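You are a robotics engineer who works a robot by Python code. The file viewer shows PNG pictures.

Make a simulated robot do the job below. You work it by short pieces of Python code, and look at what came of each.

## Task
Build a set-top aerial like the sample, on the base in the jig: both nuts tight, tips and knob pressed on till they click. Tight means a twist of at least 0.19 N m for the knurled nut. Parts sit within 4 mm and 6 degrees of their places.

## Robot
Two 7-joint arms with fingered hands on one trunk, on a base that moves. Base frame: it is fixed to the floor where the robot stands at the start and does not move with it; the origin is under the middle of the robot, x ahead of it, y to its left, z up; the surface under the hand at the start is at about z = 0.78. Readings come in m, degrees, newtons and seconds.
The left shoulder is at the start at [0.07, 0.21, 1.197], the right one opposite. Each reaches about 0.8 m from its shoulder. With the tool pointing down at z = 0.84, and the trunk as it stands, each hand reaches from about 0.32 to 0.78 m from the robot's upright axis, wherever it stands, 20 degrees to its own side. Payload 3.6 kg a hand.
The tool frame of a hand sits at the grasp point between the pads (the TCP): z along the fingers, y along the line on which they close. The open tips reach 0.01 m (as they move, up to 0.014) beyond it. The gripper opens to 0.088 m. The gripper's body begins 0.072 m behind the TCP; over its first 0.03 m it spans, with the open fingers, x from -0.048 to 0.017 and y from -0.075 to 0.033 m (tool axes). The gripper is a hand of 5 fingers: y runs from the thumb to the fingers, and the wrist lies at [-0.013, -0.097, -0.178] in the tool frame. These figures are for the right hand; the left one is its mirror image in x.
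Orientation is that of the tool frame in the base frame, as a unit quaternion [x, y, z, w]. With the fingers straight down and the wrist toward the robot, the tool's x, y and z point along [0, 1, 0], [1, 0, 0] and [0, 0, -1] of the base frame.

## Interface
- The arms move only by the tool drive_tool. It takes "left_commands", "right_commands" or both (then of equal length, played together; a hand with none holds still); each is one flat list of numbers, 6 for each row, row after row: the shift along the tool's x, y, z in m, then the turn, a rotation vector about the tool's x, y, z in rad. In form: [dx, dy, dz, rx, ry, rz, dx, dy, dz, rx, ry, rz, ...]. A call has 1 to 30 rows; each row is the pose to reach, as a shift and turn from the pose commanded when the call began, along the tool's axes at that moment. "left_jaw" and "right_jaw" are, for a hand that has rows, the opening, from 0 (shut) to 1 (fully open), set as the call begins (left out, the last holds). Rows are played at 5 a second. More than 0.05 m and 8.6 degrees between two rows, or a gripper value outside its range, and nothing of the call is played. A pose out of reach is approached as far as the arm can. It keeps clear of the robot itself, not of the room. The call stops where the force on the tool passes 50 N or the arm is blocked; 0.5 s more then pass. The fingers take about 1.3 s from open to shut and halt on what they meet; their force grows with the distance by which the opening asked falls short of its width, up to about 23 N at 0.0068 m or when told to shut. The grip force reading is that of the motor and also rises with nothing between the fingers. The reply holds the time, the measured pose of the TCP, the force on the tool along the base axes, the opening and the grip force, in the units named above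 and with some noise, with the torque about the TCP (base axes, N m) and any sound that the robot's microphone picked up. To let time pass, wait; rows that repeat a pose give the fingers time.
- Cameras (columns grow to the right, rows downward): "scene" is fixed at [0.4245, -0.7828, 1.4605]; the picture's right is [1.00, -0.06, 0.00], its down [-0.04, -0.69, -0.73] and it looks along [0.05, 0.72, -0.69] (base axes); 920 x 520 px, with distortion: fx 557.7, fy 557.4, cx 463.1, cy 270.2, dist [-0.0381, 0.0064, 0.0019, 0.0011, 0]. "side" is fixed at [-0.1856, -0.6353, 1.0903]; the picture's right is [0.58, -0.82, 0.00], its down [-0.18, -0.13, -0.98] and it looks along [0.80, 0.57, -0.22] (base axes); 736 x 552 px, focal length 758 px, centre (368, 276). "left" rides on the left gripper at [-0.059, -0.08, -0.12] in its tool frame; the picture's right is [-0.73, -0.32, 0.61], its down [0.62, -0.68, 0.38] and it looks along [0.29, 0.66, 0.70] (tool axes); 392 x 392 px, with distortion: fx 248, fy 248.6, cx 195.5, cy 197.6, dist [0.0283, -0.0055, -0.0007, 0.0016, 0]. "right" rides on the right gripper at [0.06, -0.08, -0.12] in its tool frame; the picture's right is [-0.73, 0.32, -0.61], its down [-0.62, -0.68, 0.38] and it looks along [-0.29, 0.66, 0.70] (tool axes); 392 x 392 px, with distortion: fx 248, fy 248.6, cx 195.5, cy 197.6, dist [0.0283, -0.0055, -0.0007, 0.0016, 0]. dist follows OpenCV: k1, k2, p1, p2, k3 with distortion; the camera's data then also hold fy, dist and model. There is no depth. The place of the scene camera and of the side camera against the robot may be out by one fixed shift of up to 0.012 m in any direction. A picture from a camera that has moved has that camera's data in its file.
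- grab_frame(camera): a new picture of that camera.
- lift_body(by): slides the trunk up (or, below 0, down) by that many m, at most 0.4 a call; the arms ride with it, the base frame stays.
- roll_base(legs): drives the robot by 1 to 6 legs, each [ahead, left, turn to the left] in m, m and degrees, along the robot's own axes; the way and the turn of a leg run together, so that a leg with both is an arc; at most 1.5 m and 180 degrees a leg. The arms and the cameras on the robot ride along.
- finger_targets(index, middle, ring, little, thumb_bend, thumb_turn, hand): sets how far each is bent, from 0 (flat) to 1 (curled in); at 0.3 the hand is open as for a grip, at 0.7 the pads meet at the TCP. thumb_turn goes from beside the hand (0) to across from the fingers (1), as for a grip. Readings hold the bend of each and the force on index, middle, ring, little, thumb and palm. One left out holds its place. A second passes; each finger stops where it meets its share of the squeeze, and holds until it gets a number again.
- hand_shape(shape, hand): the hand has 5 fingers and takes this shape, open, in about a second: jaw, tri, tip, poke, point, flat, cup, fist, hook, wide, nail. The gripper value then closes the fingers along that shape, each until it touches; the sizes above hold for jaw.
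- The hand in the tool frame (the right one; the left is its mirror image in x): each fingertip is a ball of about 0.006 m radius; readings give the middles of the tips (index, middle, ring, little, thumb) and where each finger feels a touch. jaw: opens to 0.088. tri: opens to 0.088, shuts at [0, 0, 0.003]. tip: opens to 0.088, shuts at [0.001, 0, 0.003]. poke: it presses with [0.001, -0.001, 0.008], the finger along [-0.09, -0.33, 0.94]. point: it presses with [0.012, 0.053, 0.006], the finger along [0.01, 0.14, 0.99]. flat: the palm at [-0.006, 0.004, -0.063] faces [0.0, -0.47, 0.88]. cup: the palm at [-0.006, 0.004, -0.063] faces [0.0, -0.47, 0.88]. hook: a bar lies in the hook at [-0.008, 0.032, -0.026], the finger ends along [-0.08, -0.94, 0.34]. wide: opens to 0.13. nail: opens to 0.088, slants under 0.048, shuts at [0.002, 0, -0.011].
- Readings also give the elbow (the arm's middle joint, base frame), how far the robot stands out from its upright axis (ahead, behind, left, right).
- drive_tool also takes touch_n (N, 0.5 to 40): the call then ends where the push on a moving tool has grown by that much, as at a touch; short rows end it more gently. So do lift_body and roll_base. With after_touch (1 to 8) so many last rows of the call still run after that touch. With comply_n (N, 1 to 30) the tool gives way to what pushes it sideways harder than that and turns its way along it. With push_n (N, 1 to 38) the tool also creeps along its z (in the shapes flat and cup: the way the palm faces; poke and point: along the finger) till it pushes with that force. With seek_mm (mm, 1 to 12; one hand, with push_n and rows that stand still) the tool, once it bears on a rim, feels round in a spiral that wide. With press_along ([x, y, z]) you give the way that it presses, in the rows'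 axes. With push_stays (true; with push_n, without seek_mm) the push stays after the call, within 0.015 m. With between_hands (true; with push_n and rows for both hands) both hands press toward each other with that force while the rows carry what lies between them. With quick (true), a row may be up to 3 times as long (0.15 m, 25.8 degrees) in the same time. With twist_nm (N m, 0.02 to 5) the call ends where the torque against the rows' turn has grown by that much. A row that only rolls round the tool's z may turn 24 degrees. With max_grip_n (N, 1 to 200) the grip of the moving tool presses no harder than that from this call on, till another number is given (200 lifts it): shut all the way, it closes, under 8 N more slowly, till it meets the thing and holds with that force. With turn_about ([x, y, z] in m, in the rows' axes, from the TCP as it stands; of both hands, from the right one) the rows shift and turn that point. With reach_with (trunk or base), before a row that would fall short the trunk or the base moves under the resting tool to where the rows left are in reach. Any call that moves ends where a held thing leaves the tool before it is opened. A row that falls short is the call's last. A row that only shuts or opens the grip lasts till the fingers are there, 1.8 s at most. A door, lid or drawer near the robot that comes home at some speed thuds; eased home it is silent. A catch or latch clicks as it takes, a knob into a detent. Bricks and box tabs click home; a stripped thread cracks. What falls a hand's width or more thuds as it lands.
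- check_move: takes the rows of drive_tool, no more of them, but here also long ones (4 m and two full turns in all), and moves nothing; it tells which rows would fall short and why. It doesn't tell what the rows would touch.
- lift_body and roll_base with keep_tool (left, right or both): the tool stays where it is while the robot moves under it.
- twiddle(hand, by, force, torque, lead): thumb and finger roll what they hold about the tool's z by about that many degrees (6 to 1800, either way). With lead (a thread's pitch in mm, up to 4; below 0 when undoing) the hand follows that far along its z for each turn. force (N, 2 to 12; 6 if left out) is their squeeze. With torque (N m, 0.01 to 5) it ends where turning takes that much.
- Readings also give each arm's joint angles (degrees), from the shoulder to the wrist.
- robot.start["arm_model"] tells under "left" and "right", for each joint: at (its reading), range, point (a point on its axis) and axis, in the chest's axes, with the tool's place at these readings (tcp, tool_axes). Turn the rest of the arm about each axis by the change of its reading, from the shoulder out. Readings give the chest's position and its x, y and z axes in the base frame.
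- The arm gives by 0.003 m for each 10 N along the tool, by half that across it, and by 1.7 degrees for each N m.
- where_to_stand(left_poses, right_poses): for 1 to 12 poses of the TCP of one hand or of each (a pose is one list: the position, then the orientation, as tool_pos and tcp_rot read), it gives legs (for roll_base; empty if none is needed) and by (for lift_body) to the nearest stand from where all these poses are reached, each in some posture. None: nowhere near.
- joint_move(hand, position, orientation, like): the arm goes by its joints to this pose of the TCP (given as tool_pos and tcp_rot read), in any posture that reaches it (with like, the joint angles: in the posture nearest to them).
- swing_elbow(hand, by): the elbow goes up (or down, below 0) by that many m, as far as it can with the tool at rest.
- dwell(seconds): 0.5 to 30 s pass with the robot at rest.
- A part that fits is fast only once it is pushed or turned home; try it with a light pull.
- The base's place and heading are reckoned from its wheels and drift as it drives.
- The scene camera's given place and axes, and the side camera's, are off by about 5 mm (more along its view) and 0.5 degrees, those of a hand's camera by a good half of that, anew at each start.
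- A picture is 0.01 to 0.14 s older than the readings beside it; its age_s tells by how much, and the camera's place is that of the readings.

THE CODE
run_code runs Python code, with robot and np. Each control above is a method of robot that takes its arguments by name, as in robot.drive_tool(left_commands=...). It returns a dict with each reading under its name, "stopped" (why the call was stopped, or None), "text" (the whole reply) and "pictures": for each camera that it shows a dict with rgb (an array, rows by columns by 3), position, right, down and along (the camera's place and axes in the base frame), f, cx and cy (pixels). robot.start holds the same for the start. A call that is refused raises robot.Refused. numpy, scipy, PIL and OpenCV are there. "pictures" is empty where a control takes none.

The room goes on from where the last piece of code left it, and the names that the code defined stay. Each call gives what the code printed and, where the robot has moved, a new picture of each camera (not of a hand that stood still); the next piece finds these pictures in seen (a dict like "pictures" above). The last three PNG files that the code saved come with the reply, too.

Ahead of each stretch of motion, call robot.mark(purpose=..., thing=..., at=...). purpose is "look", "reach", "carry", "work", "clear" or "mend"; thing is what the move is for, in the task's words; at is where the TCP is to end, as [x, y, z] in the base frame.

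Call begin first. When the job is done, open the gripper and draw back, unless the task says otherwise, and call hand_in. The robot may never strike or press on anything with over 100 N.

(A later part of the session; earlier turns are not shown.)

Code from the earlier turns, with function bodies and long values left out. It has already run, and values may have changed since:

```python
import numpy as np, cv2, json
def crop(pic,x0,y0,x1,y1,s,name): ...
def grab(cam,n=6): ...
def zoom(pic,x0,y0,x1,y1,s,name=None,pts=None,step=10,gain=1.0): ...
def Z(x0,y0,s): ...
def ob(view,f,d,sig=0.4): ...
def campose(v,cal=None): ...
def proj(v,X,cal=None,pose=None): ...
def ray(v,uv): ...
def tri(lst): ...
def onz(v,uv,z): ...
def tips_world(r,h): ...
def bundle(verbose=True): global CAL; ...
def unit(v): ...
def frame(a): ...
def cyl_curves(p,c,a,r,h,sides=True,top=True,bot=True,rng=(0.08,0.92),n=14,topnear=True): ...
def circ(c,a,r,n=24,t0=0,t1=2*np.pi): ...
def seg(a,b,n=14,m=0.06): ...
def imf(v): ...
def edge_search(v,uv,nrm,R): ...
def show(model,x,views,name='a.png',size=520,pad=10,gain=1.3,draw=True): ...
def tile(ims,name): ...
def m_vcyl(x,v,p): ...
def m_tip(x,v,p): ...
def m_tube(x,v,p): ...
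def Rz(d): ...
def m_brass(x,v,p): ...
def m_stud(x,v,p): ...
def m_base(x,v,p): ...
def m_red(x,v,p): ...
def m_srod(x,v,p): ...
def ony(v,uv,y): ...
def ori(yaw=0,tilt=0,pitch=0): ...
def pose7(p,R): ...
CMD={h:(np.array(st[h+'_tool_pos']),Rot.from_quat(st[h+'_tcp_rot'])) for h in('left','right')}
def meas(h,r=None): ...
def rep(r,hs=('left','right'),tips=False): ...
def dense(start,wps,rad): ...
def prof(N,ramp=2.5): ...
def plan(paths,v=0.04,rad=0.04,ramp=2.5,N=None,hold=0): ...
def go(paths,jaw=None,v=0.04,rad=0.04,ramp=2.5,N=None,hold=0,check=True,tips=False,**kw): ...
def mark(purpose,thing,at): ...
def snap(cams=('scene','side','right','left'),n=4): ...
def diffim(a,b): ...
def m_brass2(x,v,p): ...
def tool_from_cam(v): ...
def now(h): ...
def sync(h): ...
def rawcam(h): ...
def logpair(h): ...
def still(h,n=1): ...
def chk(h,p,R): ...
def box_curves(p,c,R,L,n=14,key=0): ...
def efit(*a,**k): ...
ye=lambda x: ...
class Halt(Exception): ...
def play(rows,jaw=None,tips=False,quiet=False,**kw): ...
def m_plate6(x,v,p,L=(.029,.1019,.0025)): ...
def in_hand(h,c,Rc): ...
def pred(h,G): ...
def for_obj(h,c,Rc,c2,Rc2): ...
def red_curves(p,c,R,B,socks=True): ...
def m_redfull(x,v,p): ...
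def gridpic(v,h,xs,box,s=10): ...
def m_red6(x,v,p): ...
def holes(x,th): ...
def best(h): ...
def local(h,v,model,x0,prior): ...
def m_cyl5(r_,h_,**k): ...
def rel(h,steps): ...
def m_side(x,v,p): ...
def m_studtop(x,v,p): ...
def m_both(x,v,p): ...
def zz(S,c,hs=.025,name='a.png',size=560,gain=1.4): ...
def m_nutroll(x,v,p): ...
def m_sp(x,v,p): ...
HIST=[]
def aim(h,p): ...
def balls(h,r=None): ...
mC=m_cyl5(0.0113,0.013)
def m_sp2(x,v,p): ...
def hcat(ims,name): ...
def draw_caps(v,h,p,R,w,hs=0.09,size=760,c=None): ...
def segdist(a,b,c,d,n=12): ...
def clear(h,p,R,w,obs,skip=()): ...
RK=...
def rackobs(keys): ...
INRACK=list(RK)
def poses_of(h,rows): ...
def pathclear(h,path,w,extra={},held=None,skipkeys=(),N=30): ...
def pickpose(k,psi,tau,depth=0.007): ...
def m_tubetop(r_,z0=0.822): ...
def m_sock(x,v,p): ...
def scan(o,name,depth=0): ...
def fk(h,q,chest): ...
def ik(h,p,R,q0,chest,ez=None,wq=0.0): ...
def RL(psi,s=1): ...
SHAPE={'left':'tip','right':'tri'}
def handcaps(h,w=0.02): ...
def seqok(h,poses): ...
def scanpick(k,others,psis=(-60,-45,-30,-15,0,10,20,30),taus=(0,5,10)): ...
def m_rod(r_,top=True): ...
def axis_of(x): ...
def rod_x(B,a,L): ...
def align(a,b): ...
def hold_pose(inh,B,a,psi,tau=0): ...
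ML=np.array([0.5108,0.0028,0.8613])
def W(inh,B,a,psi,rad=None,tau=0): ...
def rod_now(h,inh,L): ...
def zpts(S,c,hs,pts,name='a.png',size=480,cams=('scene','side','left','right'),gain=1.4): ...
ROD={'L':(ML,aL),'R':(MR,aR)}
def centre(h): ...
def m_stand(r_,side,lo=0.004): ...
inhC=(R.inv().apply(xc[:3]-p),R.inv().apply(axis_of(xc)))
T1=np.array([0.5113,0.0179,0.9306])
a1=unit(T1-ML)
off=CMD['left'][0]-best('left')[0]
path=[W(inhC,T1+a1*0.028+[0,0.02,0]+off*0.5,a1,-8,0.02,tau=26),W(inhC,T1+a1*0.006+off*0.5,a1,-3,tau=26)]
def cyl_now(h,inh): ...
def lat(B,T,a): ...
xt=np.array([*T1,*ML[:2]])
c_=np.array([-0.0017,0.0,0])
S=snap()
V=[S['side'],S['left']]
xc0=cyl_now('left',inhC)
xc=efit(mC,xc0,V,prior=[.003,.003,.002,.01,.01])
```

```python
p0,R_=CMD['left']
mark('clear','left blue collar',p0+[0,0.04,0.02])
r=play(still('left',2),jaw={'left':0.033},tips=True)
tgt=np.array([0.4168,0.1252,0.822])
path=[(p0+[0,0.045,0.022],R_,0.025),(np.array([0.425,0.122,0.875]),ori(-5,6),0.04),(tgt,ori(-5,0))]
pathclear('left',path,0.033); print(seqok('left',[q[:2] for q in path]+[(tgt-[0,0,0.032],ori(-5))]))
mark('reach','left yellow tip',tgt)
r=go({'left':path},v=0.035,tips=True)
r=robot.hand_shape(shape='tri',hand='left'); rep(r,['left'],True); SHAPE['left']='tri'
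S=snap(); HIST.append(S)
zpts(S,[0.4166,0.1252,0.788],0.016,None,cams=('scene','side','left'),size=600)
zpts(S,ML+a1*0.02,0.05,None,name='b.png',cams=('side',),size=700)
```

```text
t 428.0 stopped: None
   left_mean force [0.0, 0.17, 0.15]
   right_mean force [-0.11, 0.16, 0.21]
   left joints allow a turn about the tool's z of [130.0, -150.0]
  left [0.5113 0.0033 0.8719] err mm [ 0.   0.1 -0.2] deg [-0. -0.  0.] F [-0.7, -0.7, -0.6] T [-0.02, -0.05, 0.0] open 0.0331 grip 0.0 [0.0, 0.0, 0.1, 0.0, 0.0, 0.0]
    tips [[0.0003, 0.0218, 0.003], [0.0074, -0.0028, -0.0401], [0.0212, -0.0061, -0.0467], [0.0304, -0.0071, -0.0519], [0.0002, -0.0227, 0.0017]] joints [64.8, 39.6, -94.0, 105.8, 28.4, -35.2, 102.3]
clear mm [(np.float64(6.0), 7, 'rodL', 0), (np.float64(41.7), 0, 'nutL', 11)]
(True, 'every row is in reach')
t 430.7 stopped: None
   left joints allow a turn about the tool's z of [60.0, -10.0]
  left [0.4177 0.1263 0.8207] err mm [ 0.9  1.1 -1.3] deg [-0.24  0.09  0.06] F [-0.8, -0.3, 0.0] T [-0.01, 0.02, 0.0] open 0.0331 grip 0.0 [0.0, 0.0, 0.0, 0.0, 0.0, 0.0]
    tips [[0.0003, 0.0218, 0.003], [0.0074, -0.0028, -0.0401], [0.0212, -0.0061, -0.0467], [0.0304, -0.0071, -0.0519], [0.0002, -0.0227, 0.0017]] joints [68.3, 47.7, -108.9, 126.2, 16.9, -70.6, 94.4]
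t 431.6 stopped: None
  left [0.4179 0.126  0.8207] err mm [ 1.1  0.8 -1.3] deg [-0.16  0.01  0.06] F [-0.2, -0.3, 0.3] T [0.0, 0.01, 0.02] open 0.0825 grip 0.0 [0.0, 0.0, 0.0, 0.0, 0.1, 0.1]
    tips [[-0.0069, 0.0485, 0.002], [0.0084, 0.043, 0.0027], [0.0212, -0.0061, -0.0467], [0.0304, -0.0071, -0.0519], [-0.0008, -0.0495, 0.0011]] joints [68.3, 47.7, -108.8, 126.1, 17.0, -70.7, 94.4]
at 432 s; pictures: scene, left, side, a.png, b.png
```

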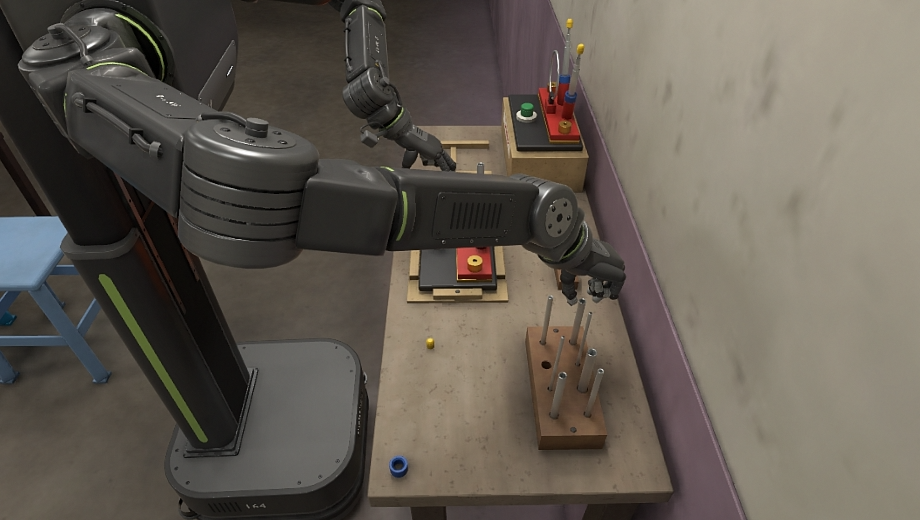

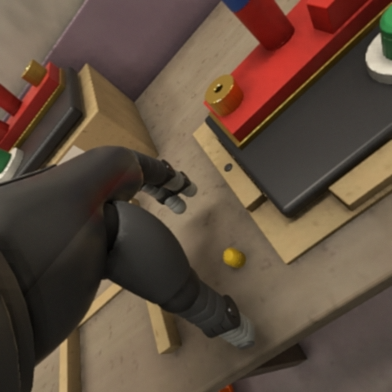

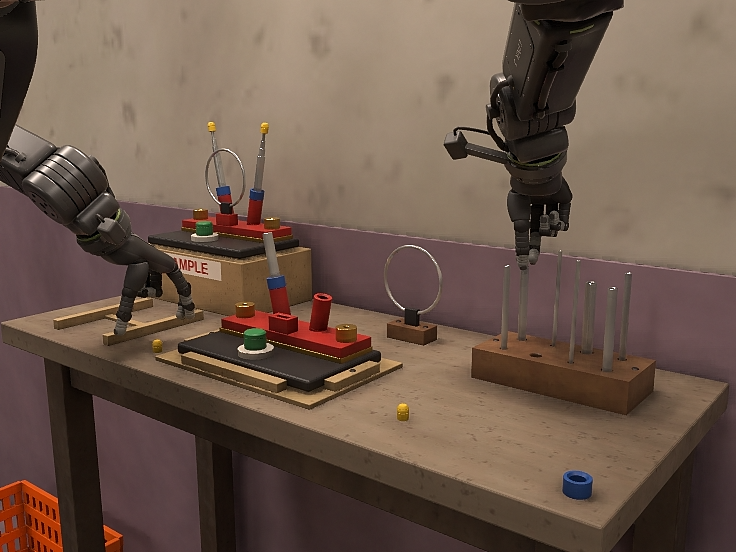

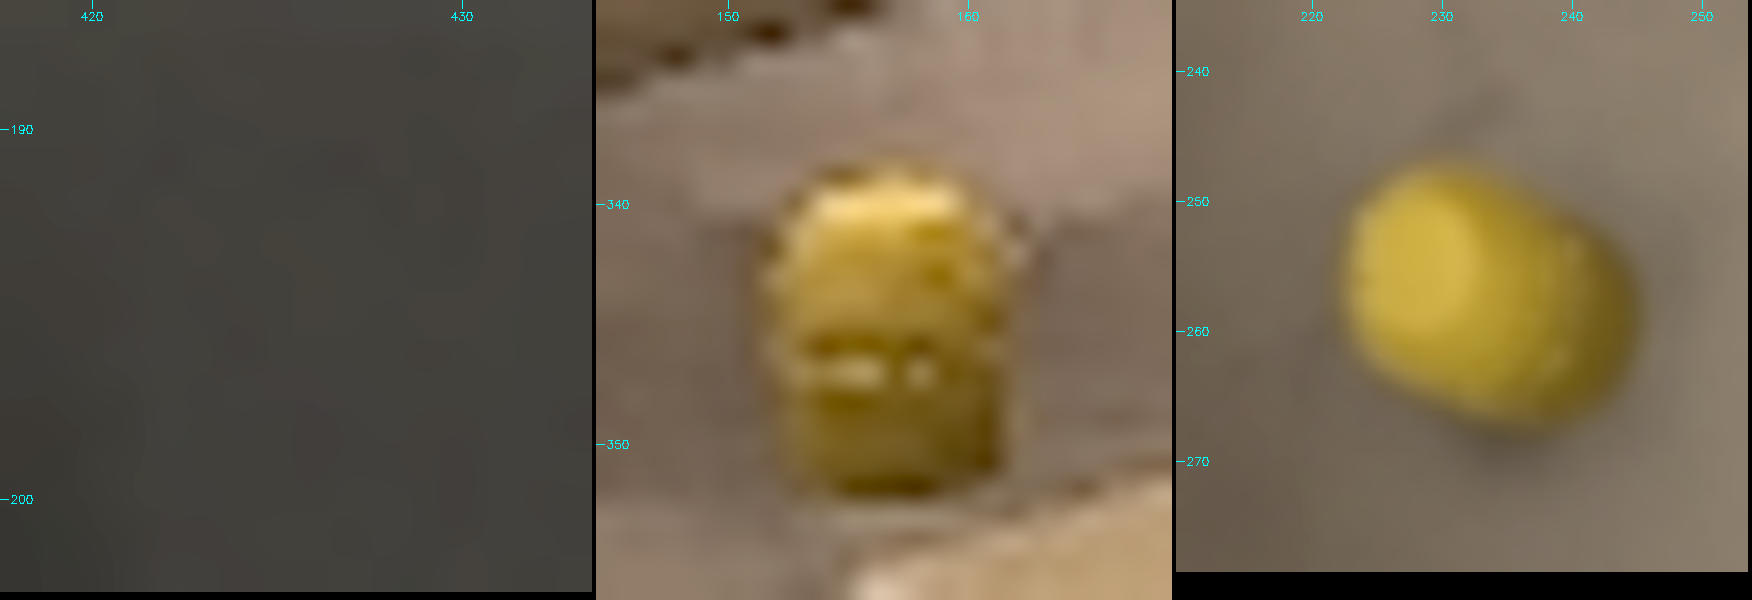

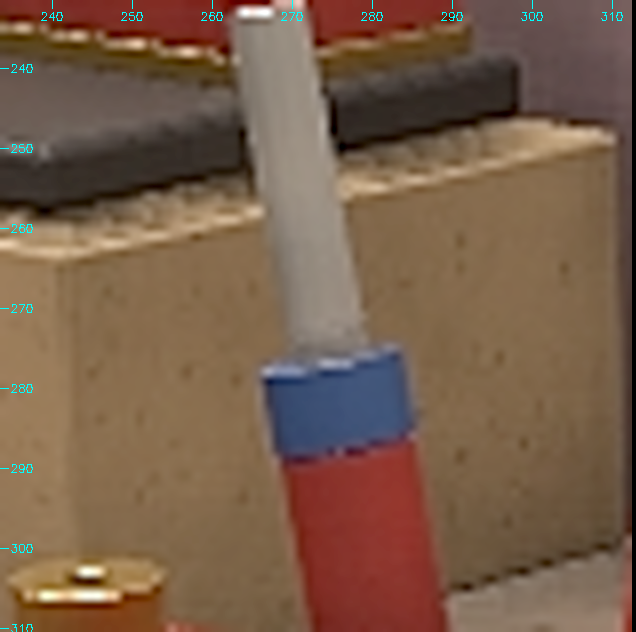

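```python
xp=efit(m_tip,[0.4166,0.1252,0.006],[S['left'],S['side']],prior=[.003,.003,.0005]); print(xp, onz(S['left'],(290,263),0.784))
p,R=best('left'); d=np.array([xp[0],xp[1],0.7925])-p+np.array([-0.0006,0,0]); print(d)
mark('reach','left yellow tip',p+d)
r=play(rel('left',[d*f for f in (0,0.03,0.1,0.3,0.6,0.87,1.0)]),jaw={'left':0.020},tips=True)
S=snap(); HIST.append(S)
xp=efit(m_tip,[xp[0],xp[1],0.006],[S['left'],S['side']],prior=[.003,.003,.0003]); print(xp,centre('left'))
zpts(S,[0.4166,0.1252,0.788],0.03,lambda v,p:m_tip(xp,v,p),cams=('side','left'),size=700)
```

```text
[0.4163 0.1244 0.0056] [0.3912 0.0966 0.784 ]
[-0.0022 -0.0018 -0.0281]
t 434.6 stopped: None
   left joints allow a turn about the tool's z of [60.0, -10.0]
  left [0.4148 0.1238 0.7921] err mm [ 0.2  0.4 -1.8] deg [-0.16  0.01  0.06] F [0.5, -0.5, 0.1] T [0.0, 0.01, -0.03] open 0.0205 grip 0.0 [0.0, 0.1, 0.1, 0.0, 0.1, 0.1]
    tips [[-0.0072, 0.016, 0.0027], [0.0067, 0.0155, 0.0032], [0.0212, -0.0061, -0.0467], [0.0304, -0.0071, -0.0519], [0.0004, -0.0159, 0.0027]] joints [64.5, 45.9, -109.4, 122.1, 13.1, -68.9, 95.7]
[0.415  0.1236 0.006 ] [0.4148 0.1236 0.789 ]
at 435 s; pictures: scene, left, side, a.png
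```

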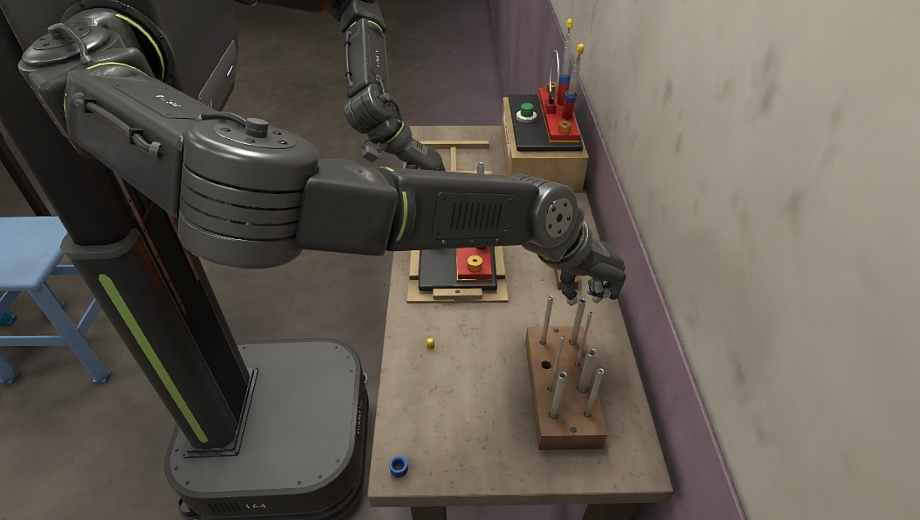

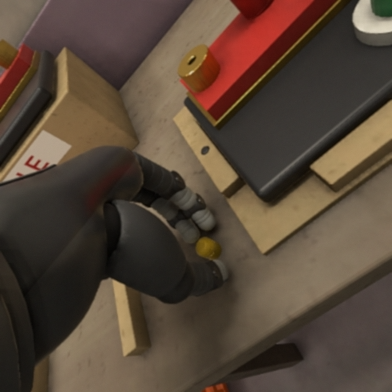

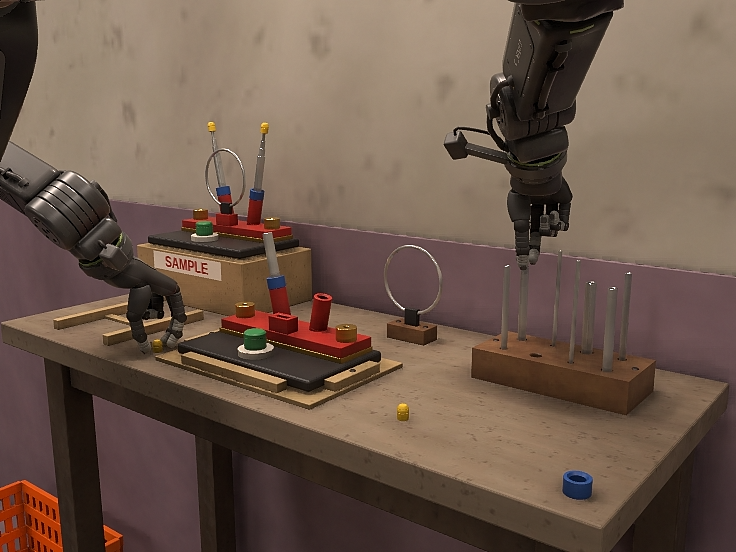

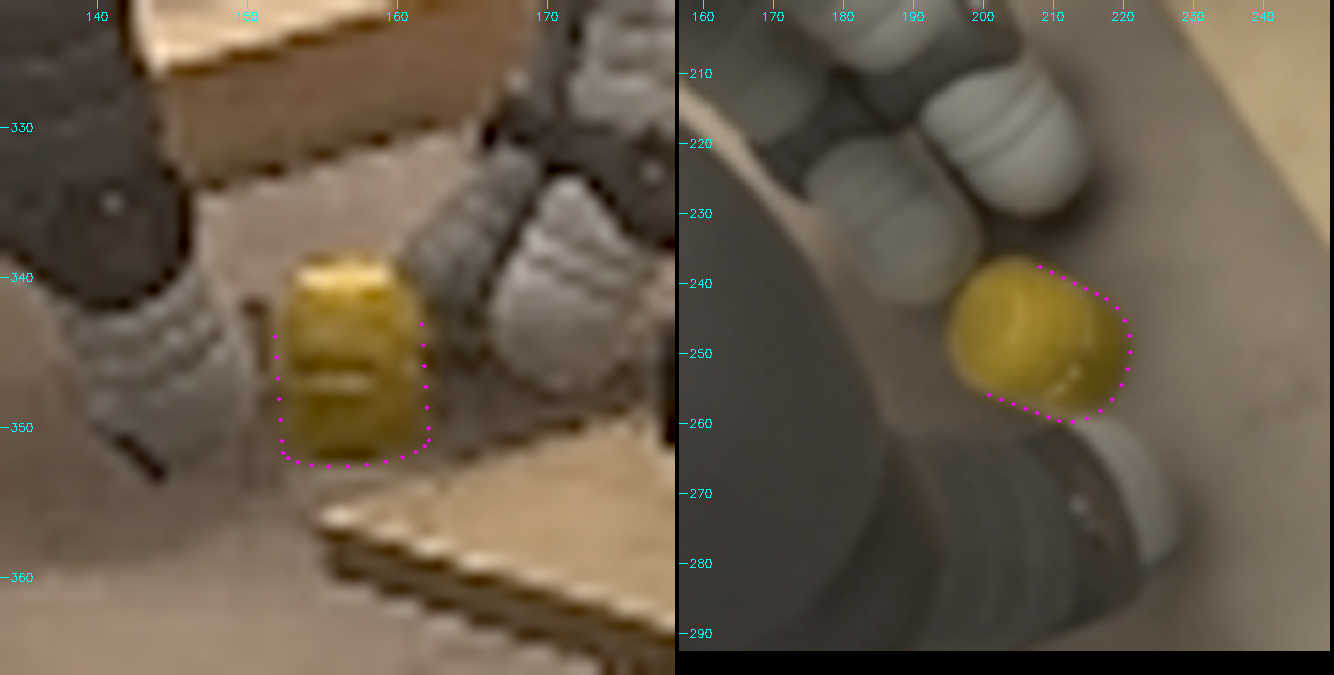

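```python
k='2a'
mark('reach','second tube for the left rod',[0.623,-0.28,0.899])
d=np.array([-0.0016,0.0001,-0.0152])
r=play(rel('right',[d*f for f in (0.2,0.55,0.85,1)]),tips=True)
print(centre('right'))
r=play(still('right',6),jaw={'right':0.0},max_grip_n=4,tips=True)
S=snap(); HIST.append(S)
x0=[*RK[k][:3],*RK[k][:2]]
xt=efit(m_tubetop(RK[k][3]),x0,[S['right'],S['side'],S['scene']],prior=[.003,.003,.001,.002,.002]); print(xt,'centre',centre('right'))
zpts(S,xt[:3],0.025,None,cams=('scene','side','right'),size=600)
```

```text
t 435.7 stopped: None
   right joints allow a turn about the tool's z of [110.0, 0.0]
  right [ 0.6215 -0.2806  0.8992] err mm [-1.2 -1.3  0.8] deg [-0.16 -0.02  0.01] F [0.4, 0.0, 0.4] T [0.0, 0.01, 0.0] open 0.0184 grip 0.0 [0.1, 0.0, 0.0, 0.0, 0.0, 0.0]
    tips [[0.0082, 0.0158, 0.004], [-0.0074, 0.0159, 0.0027], [-0.0208, -0.0065, -0.0464], [-0.0317, -0.0067, -0.0522], [0.0004, -0.0167, 0.0023]] joints [94.9, 49.8, -119.8, 82.9, -101.4, 29.7, -152.3]
[ 0.6216 -0.2803  0.8963]
t 437.7 stopped: None
   left_mean force [0.01, -0.09, 0.18]
   right_mean force [0.36, 0.06, 0.21]
   right_touch [[0.0042, 0.0017, 0.0029], [-0.0049, 0.0049, 0.0033], None, None, [-0.0004, -0.0026, 0.0039]]
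   right joints allow a turn about the tool's z of [110.0, 0.0]
  right [ 0.6214 -0.2807  0.8991] err mm [-1.3 -1.4  0.7] deg [-0.16 -0.02  0.01] F [-0.5, 0.0, 0.2] T [0.02, -0.01, 0.0] open 0.0002 grip 4.4 [2.1, 4.0, 0.0, 0.0, 4.1, 0.0]
    tips [[0.0083, 0.0025, 0.0038], [-0.0076, 0.0078, 0.0042], [-0.0208, -0.0052, -0.052], [-0.0301, -0.0063, -0.0566], [0.0007, -0.0071, 0.0027]] joints [94.9, 49.8, -119.8, 82.9, -101.5, 29.6, -152.2]
[ 0.6259 -0.2804  0.9029  0.6237 -0.2801] centre [ 0.621  -0.2804  0.8957]
at 438 s; pictures: scene, right, side, a.png
```

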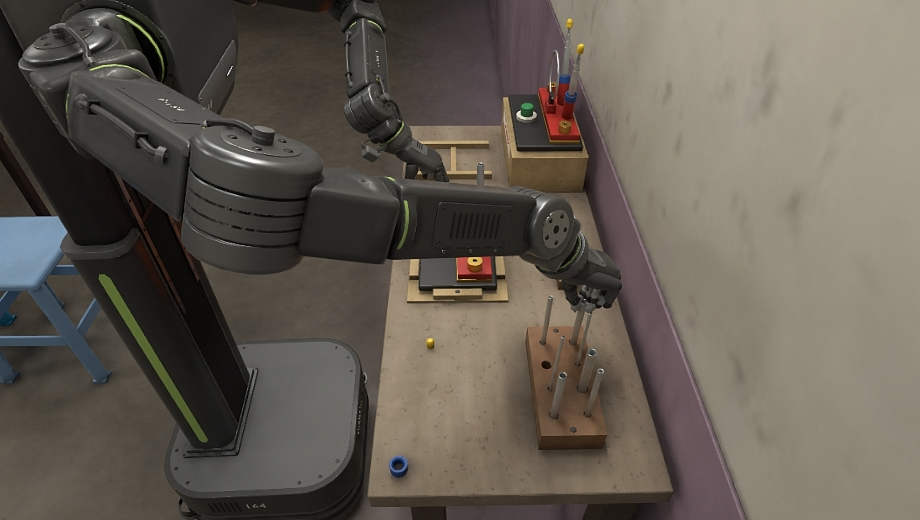

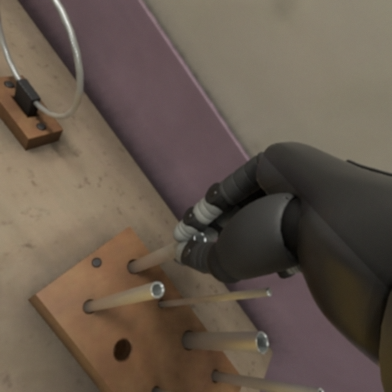

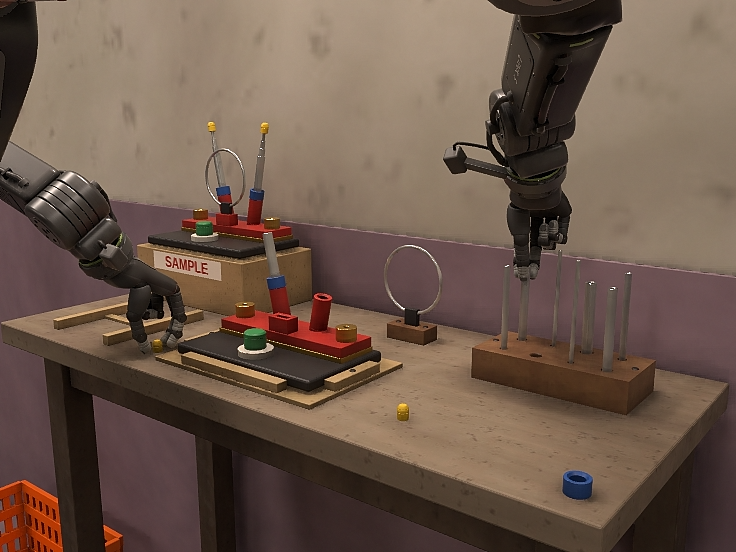

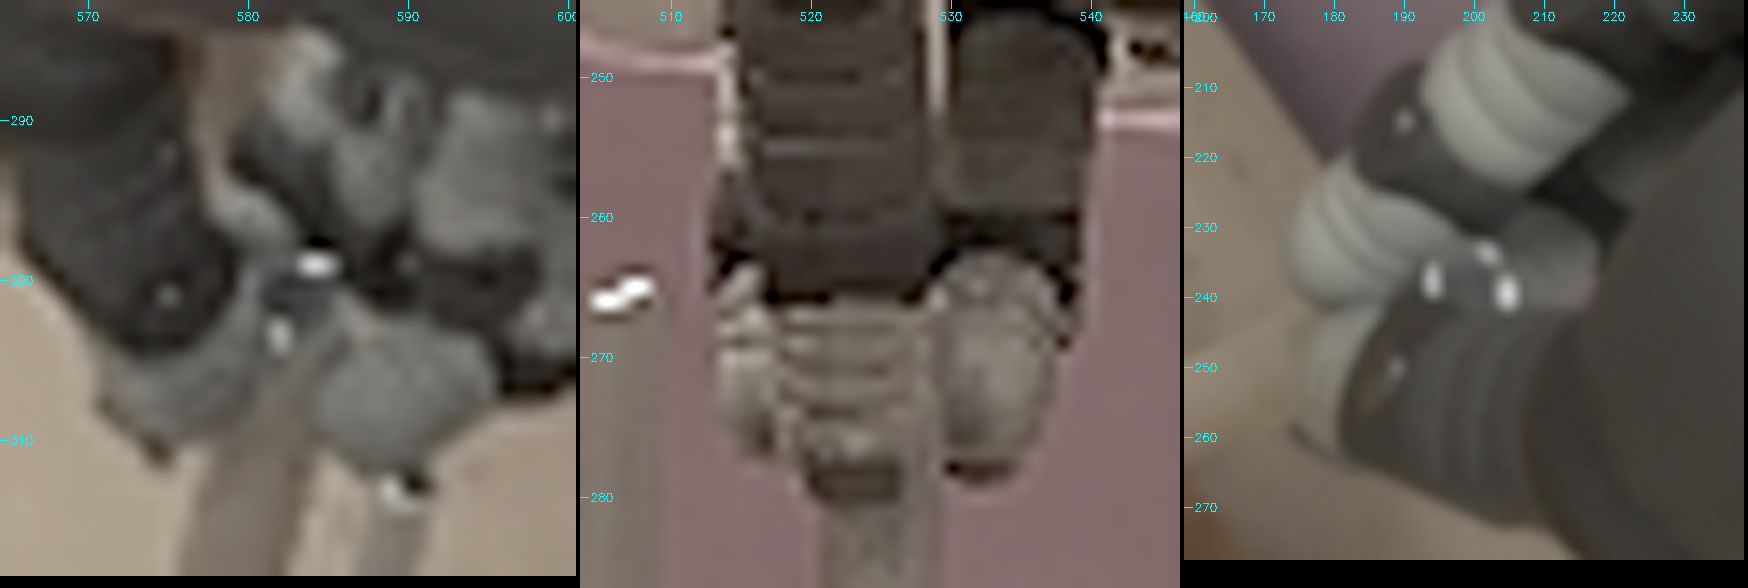

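```python
mark('carry','second tube for the left rod',[0.6215,-0.2807,0.945])
r=play(rel('right',[[0,0,d] for d in (0.003,0.009,0.016,0.022)]),tips=True)
S=snap(); HIST.append(S)
p,R=best('right')
zpts(S,p,0.025,None,cams=('scene','side','right'),size=600)
```

```text
t 439.0 stopped: None
   right_touch [[0.0038, 0.0013, 0.0033], [-0.0048, 0.0039, 0.0045], None, None, [-0.0009, -0.0014, 0.0034]]
   right joints allow a turn about the tool's z of [110.0, 0.0]
  right [ 0.6222 -0.2797  0.9203] err mm [-0.5 -0.4 -0.1] deg [-0.07 -0.09  0.1 ] F [-0.2, -0.2, -0.3] T [0.0, -0.02, 0.0] open 0.0002 grip 3.8 [2.0, 4.4, 0.0, 0.0, 4.4, 0.0]
    tips [[0.0083, 0.0025, 0.0038], [-0.0076, 0.0078, 0.0042], [-0.0208, -0.0052, -0.052], [-0.0301, -0.0063, -0.0566], [-0.0005, -0.0074, 0.0029]] joints [97.2, 50.8, -119.0, 84.4, -100.1, 32.2, -153.3]
at 439 s; pictures: scene, right, side, a.png
```

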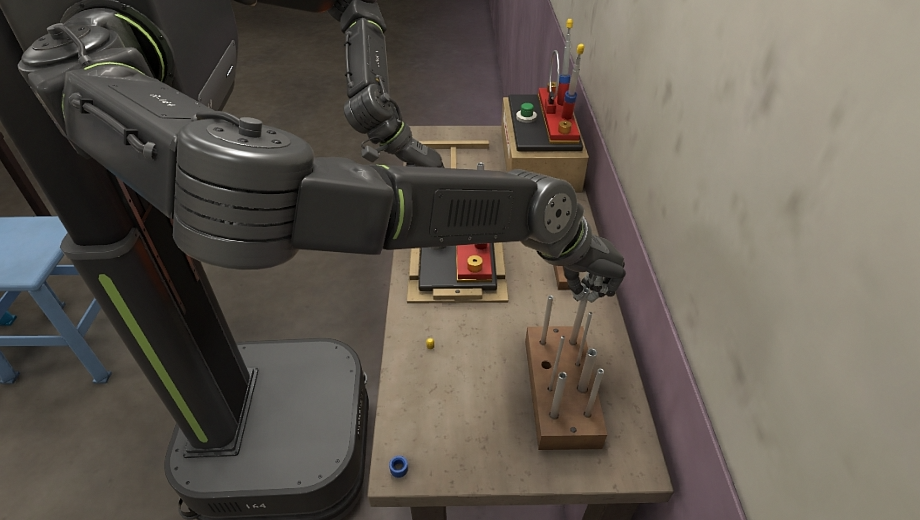

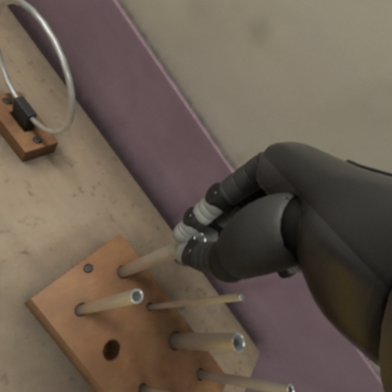

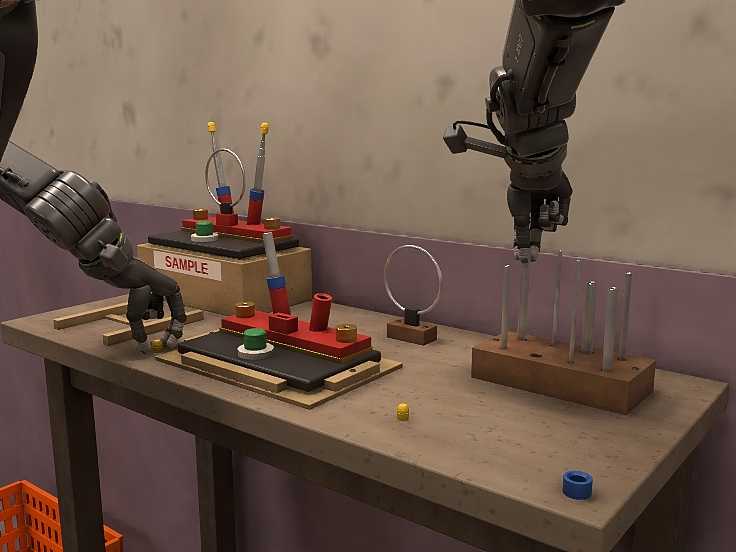

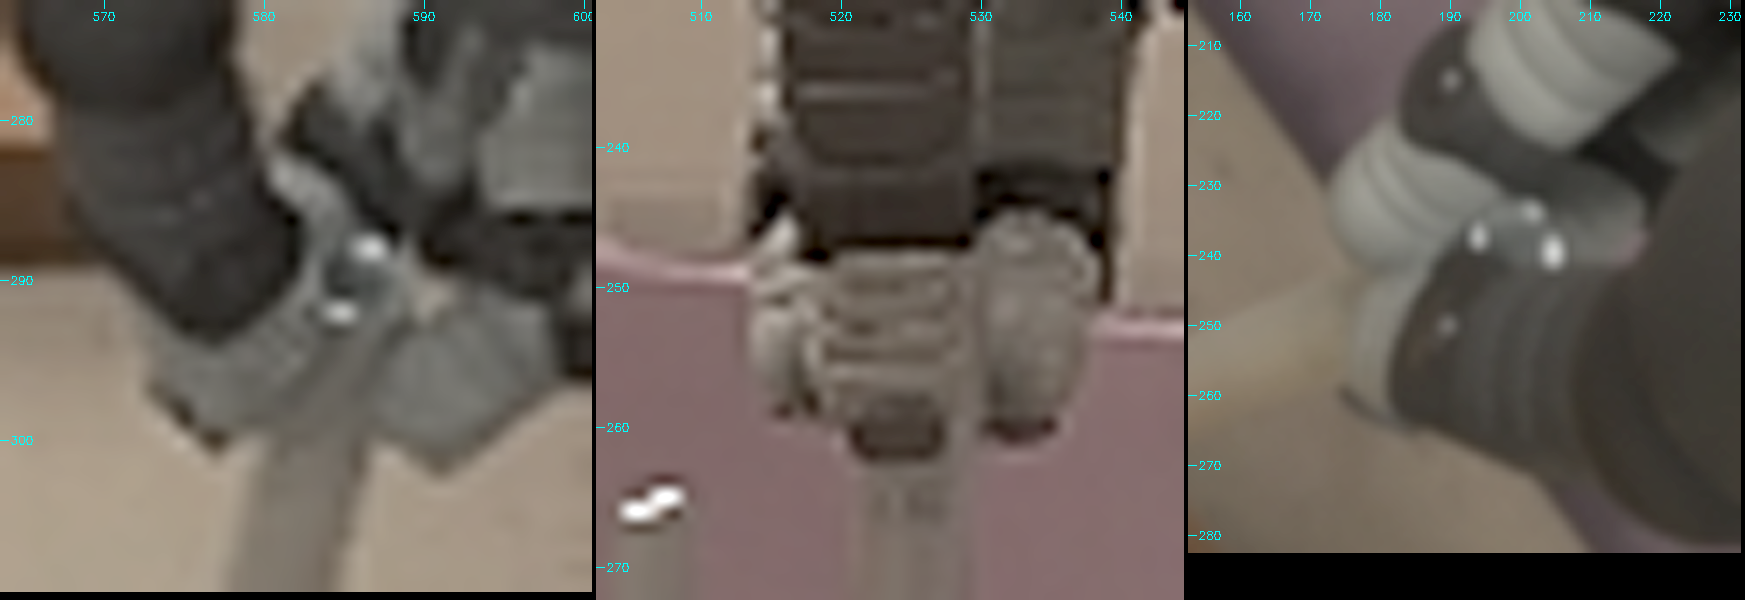

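```python
def inhand_from_rack(k,L,lift):
    top0=np.array(RK[k][:3])+[0,0,lift]; r_=RK[k][3]
    xt=efit(m_tubetop(r_),[*top0,*RK[k][:2]],[S['right'],S['side'],S['scene']],prior=[.003,.003,.0007,.001,.001])
    a=unit(xt[:3]-np.array([xt[3],xt[4],0.822])); B=xt[:3]-a*L; p,R=best('right'); inh=(R.inv().apply(B-p),R.inv().apply(a))
    print('top',xt,'inh',inh,'top in hand',inh[0]+inh[1]*L); return inh,B,a,xt
L2=0.1146
inh,B,a,xt=inhand_from_rack('2a',L2,0.021)
show(m_tubetop(RK['2a'][3]),xt,[S['scene'],S['side'],S['right']],'b.png',pad=14,size=600)
INRACK.remove('2a')
p0,R_=CMD['right']
path=[(p0+[0,0,0.045],R_,0.02),W(inh,[0.535,-0.06,0.958],unit([0.01,0.17,1]),24,0.04),W(inh,T1+a1*0.024,a1,25,0.008),W(inh,T1+a1*0.011,a1,25)]
pathclear('right',path,0.002,held=(inh[0]+inh[1]*0.002,inh[0]+inh[1]*L2,0.0048))
print(seqok('right',[q[:2] for q in path]+[W(inh,T1-a1*0.10,a1,25)]))
```

```text
top [ 0.6259 -0.2797  0.9247  0.6238 -0.2787] inh (array([0.0007, 0.0016, 0.1107]), array([-0.0171,  0.0177, -0.9997])) top in hand [-0.0013  0.0036 -0.0039]
clear mm [(np.float64(3.4), 'held', 'rodL', 29), (np.float64(22.9), 4, '3a', 0), (np.float64(33.4), 6, '4a', 2), (np.float64(69.1), 'held', '1b', 0)]
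(True, 'every row is in reach')
at 439 s; pictures: scene, side, b.png
```

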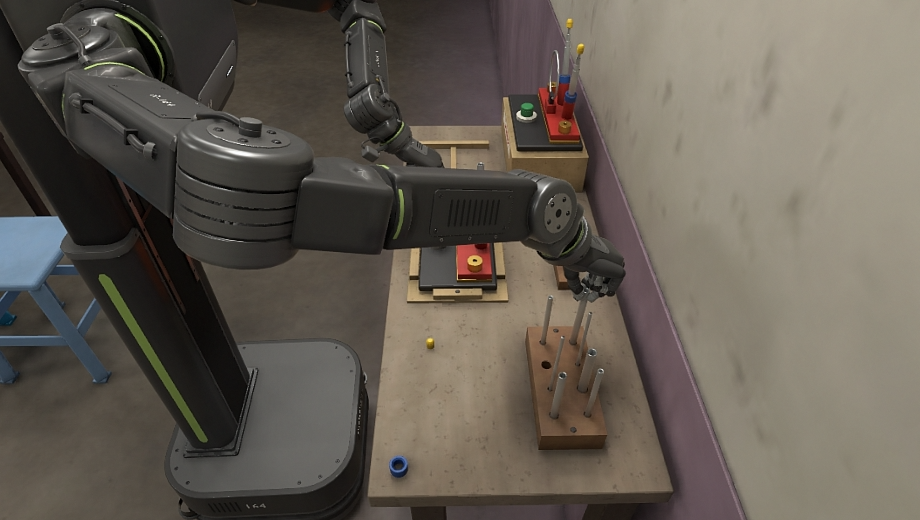

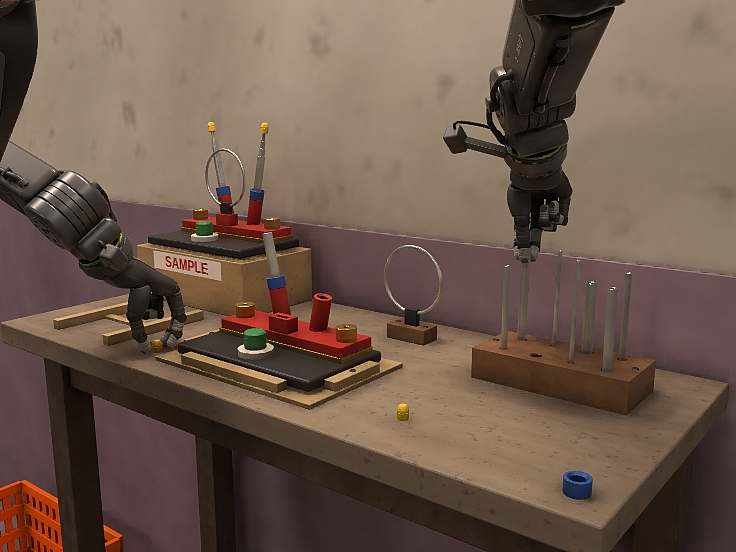

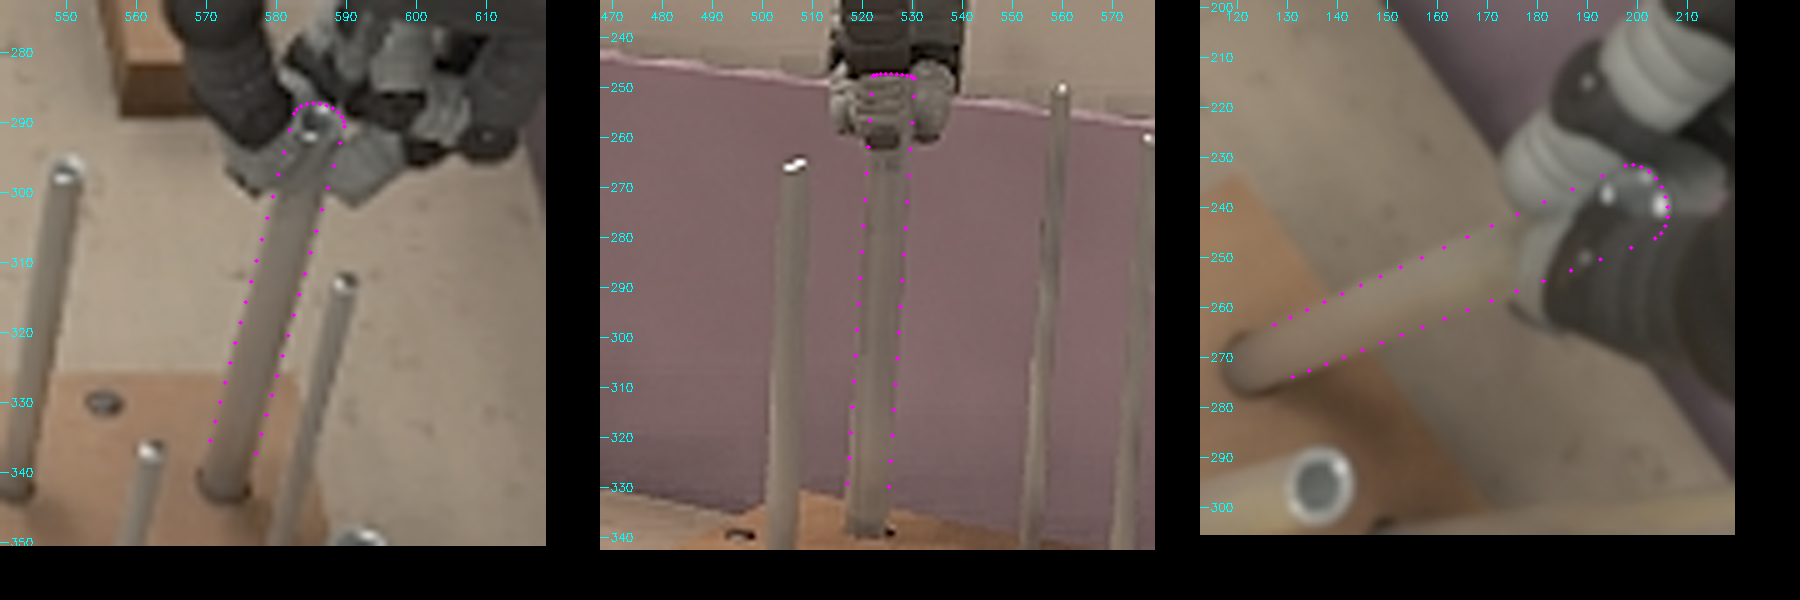

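```python
mark('carry','second tube for the left rod',path[-1][0])
r=go({'right':path},v=0.03,tips=True)
def look_mouth(side,rin,L,rout,T,inh,name='a.png'):
    global S
    S=snap(); HIST.append(S); V=[S['scene'],S['side'],S['right']]
    M,a=ROD[side]; x0r=rod_now('right',inh,L)
    xr=efit(m_rod(rin),x0r,V,Rs=(3,2,1.5,1.2),prior=[.004,.004,.002,.005,.005,.001])
    print('pred',x0r,'\nfit ',xr,np.degrees(np.arctan(xr[3:5]*10)))
    ms=m_mouth(rout,a); xm=efit(ms,T,V,Rs=(2,1.5,1.2),prior=[.002,.002,.001]); print('mouth',xm,'lat,h',lat(xr[:3],xm,a))
    zpts(S,xm+a*0.006,0.022,lambda v,p:m_rod(rin)(xr,v,p)+ms(xm,v,p),cams=('scene','side','right'),size=620,name=name)
    return xr,xm
def m_mouth(r_,a,ln=0.012):
    def m(x,v,p): return cyl_curves(p,np.array(x[:3])-a*ln,a,r_,ln,n=10,bot=False,rng=(0.05,0.9))
    return m
xr,xm=look_mouth('L',0.0048,L2,0.0061,T1,inh)
```

```text
t 443.6 stopped: None
   right_touch [[0.0041, 0.0038, 0.0054], [-0.0033, 0.0068, 0.004], None, None, [-0.0006, -0.0001, 0.0024]]
   right joints allow a turn about the tool's z of [60.0, -40.0]
  right [0.5072 0.0446 1.0492] err mm [-1.3  1.2 -0.4] deg [-0.26 -0.05  0.12] F [0.0, 0.6, 0.1] T [0.04, -0.01, 0.0] open 0.0002 grip 4.0 [5.5, 6.4, 0.0, 0.0, 3.1, 0.0]
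    tips [[0.0068, 0.0023, 0.0028], [-0.0061, 0.0086, 0.0037], [-0.0208, -0.0052, -0.052], [-0.0301, -0.0063, -0.0566], [-0.0001, -0.0053, 0.0022]] joints [114.1, 11.2, -109.6, 100.9, -104.8, 66.9, -114.2]
pred [0.5101 0.0212 0.9416 0.0007 0.0223 0.1146] 
fit  [0.5011 0.0168 0.9443 0.0099 0.0289 0.1138] [ 5.6545 16.1334]
mouth [0.511  0.0178 0.931 ] lat,h (array([-0.01  , -0.0036,  0.0009]), np.float64(0.012780245800916176))
at 444 s; pictures: scene, right, side, a.png
```

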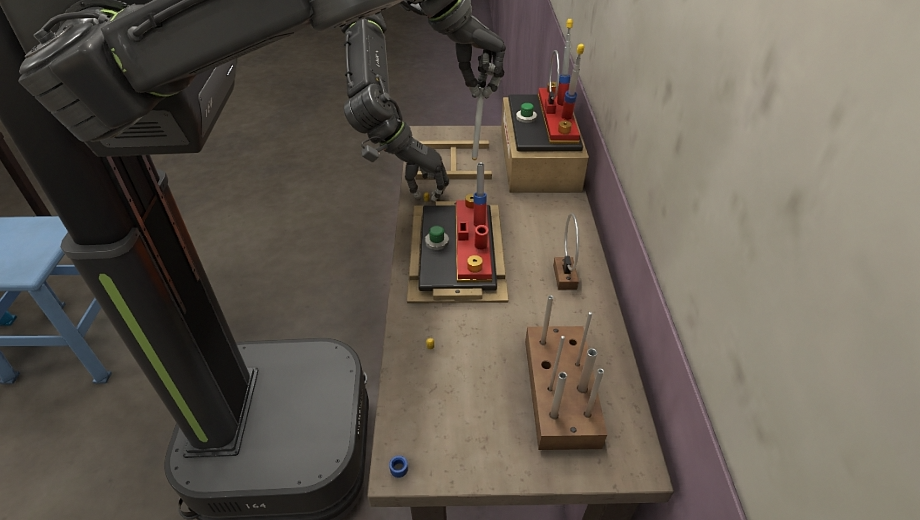

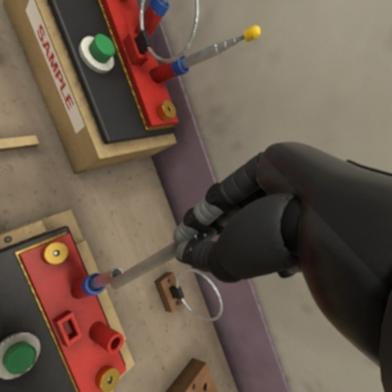

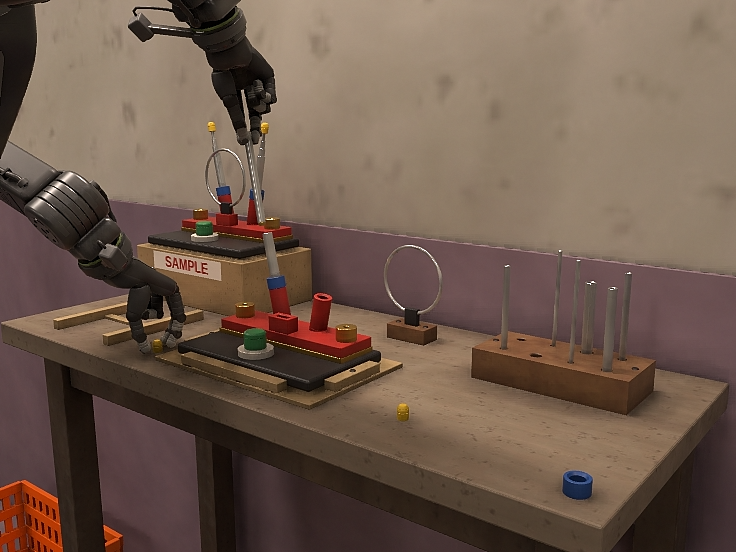

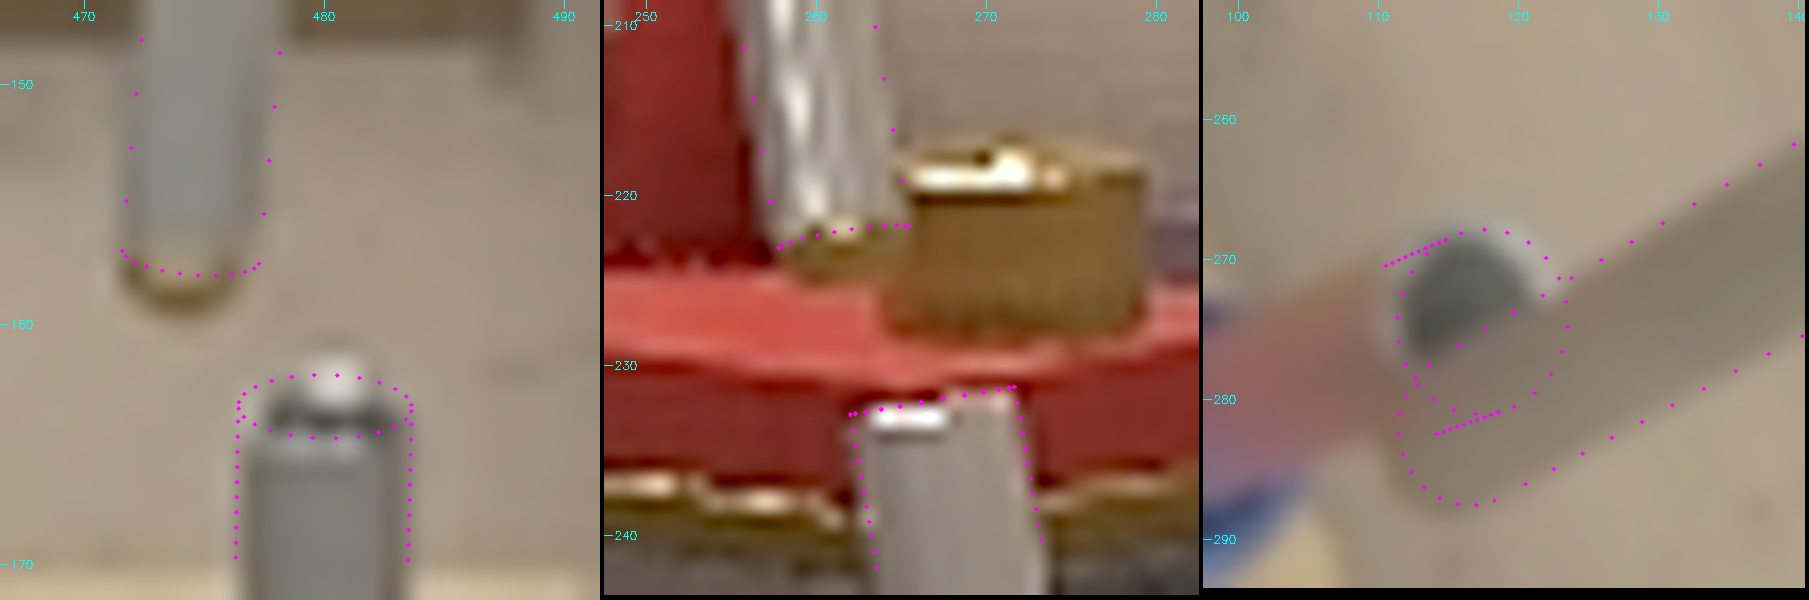

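```python
def retarget(h,xr,B2,a2):
    """commanded pose that takes the held rod (as fitted) to bottom B2 and axis a2"""
    p,R=CMD[h]; dR=align(axis_of(xr),a2); return np.array(B2)+dR.apply(p-xr[:3]),dR*R
def reinh(h,xr):
    p,R=best(h); return (R.inv().apply(xr[:3]-p),R.inv().apply(axis_of(xr)))
inh=reinh('right',xr); print(inh)
T1=xm.copy()
pt,Rt=retarget('right',xr,T1+a1*0.0075,a1)
mark('carry','second tube for the left rod',pt)
r=go({'right':[(pt,Rt)]},N=3,tips=True)
xr,xm=look_mouth('L',0.0048,L2,0.0061,T1,inh)
```

```text
(array([ 0.0001, -0.0086,  0.1088]), array([ 0.0016,  0.1236, -0.9923]))
t 444.7 stopped: None
   right_touch [[0.0035, 0.0031, 0.0052], [-0.0036, 0.0069, 0.0043], None, None, [0.0, -0.0003, 0.0028]]
   right joints allow a turn about the tool's z of [70.0, -40.0]
  right [0.5079 0.0394 1.0433] err mm [-0.9  0.5 -2. ] deg [-0.16  0.02  0.08] F [0.2, 0.6, -0.8] T [0.02, -0.02, -0.02] open 0.0002 grip 3.5 [5.5, 6.4, 0.1, 0.0, 3.3, 0.0]
    tips [[0.0068, 0.0023, 0.0028], [-0.0061, 0.0086, 0.0037], [-0.0208, -0.0052, -0.052], [-0.0301, -0.0063, -0.0566], [-0.0001, -0.0053, 0.0022]] joints [114.5, 14.3, -111.9, 107.2, -113.8, 62.9, -106.6]
pred [0.5119 0.0184 0.9368 0.0006 0.0215 0.1146] 
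fit  [0.5102 0.0179 0.9374 0.0024 0.022  0.1155] [ 1.3563 12.3972]
mouth [0.5113 0.0183 0.9307] lat,h (array([-0.0012, -0.0017,  0.0004]), np.float64(0.006467147886904775))
at 445 s; pictures: scene, right, side, a.png
```

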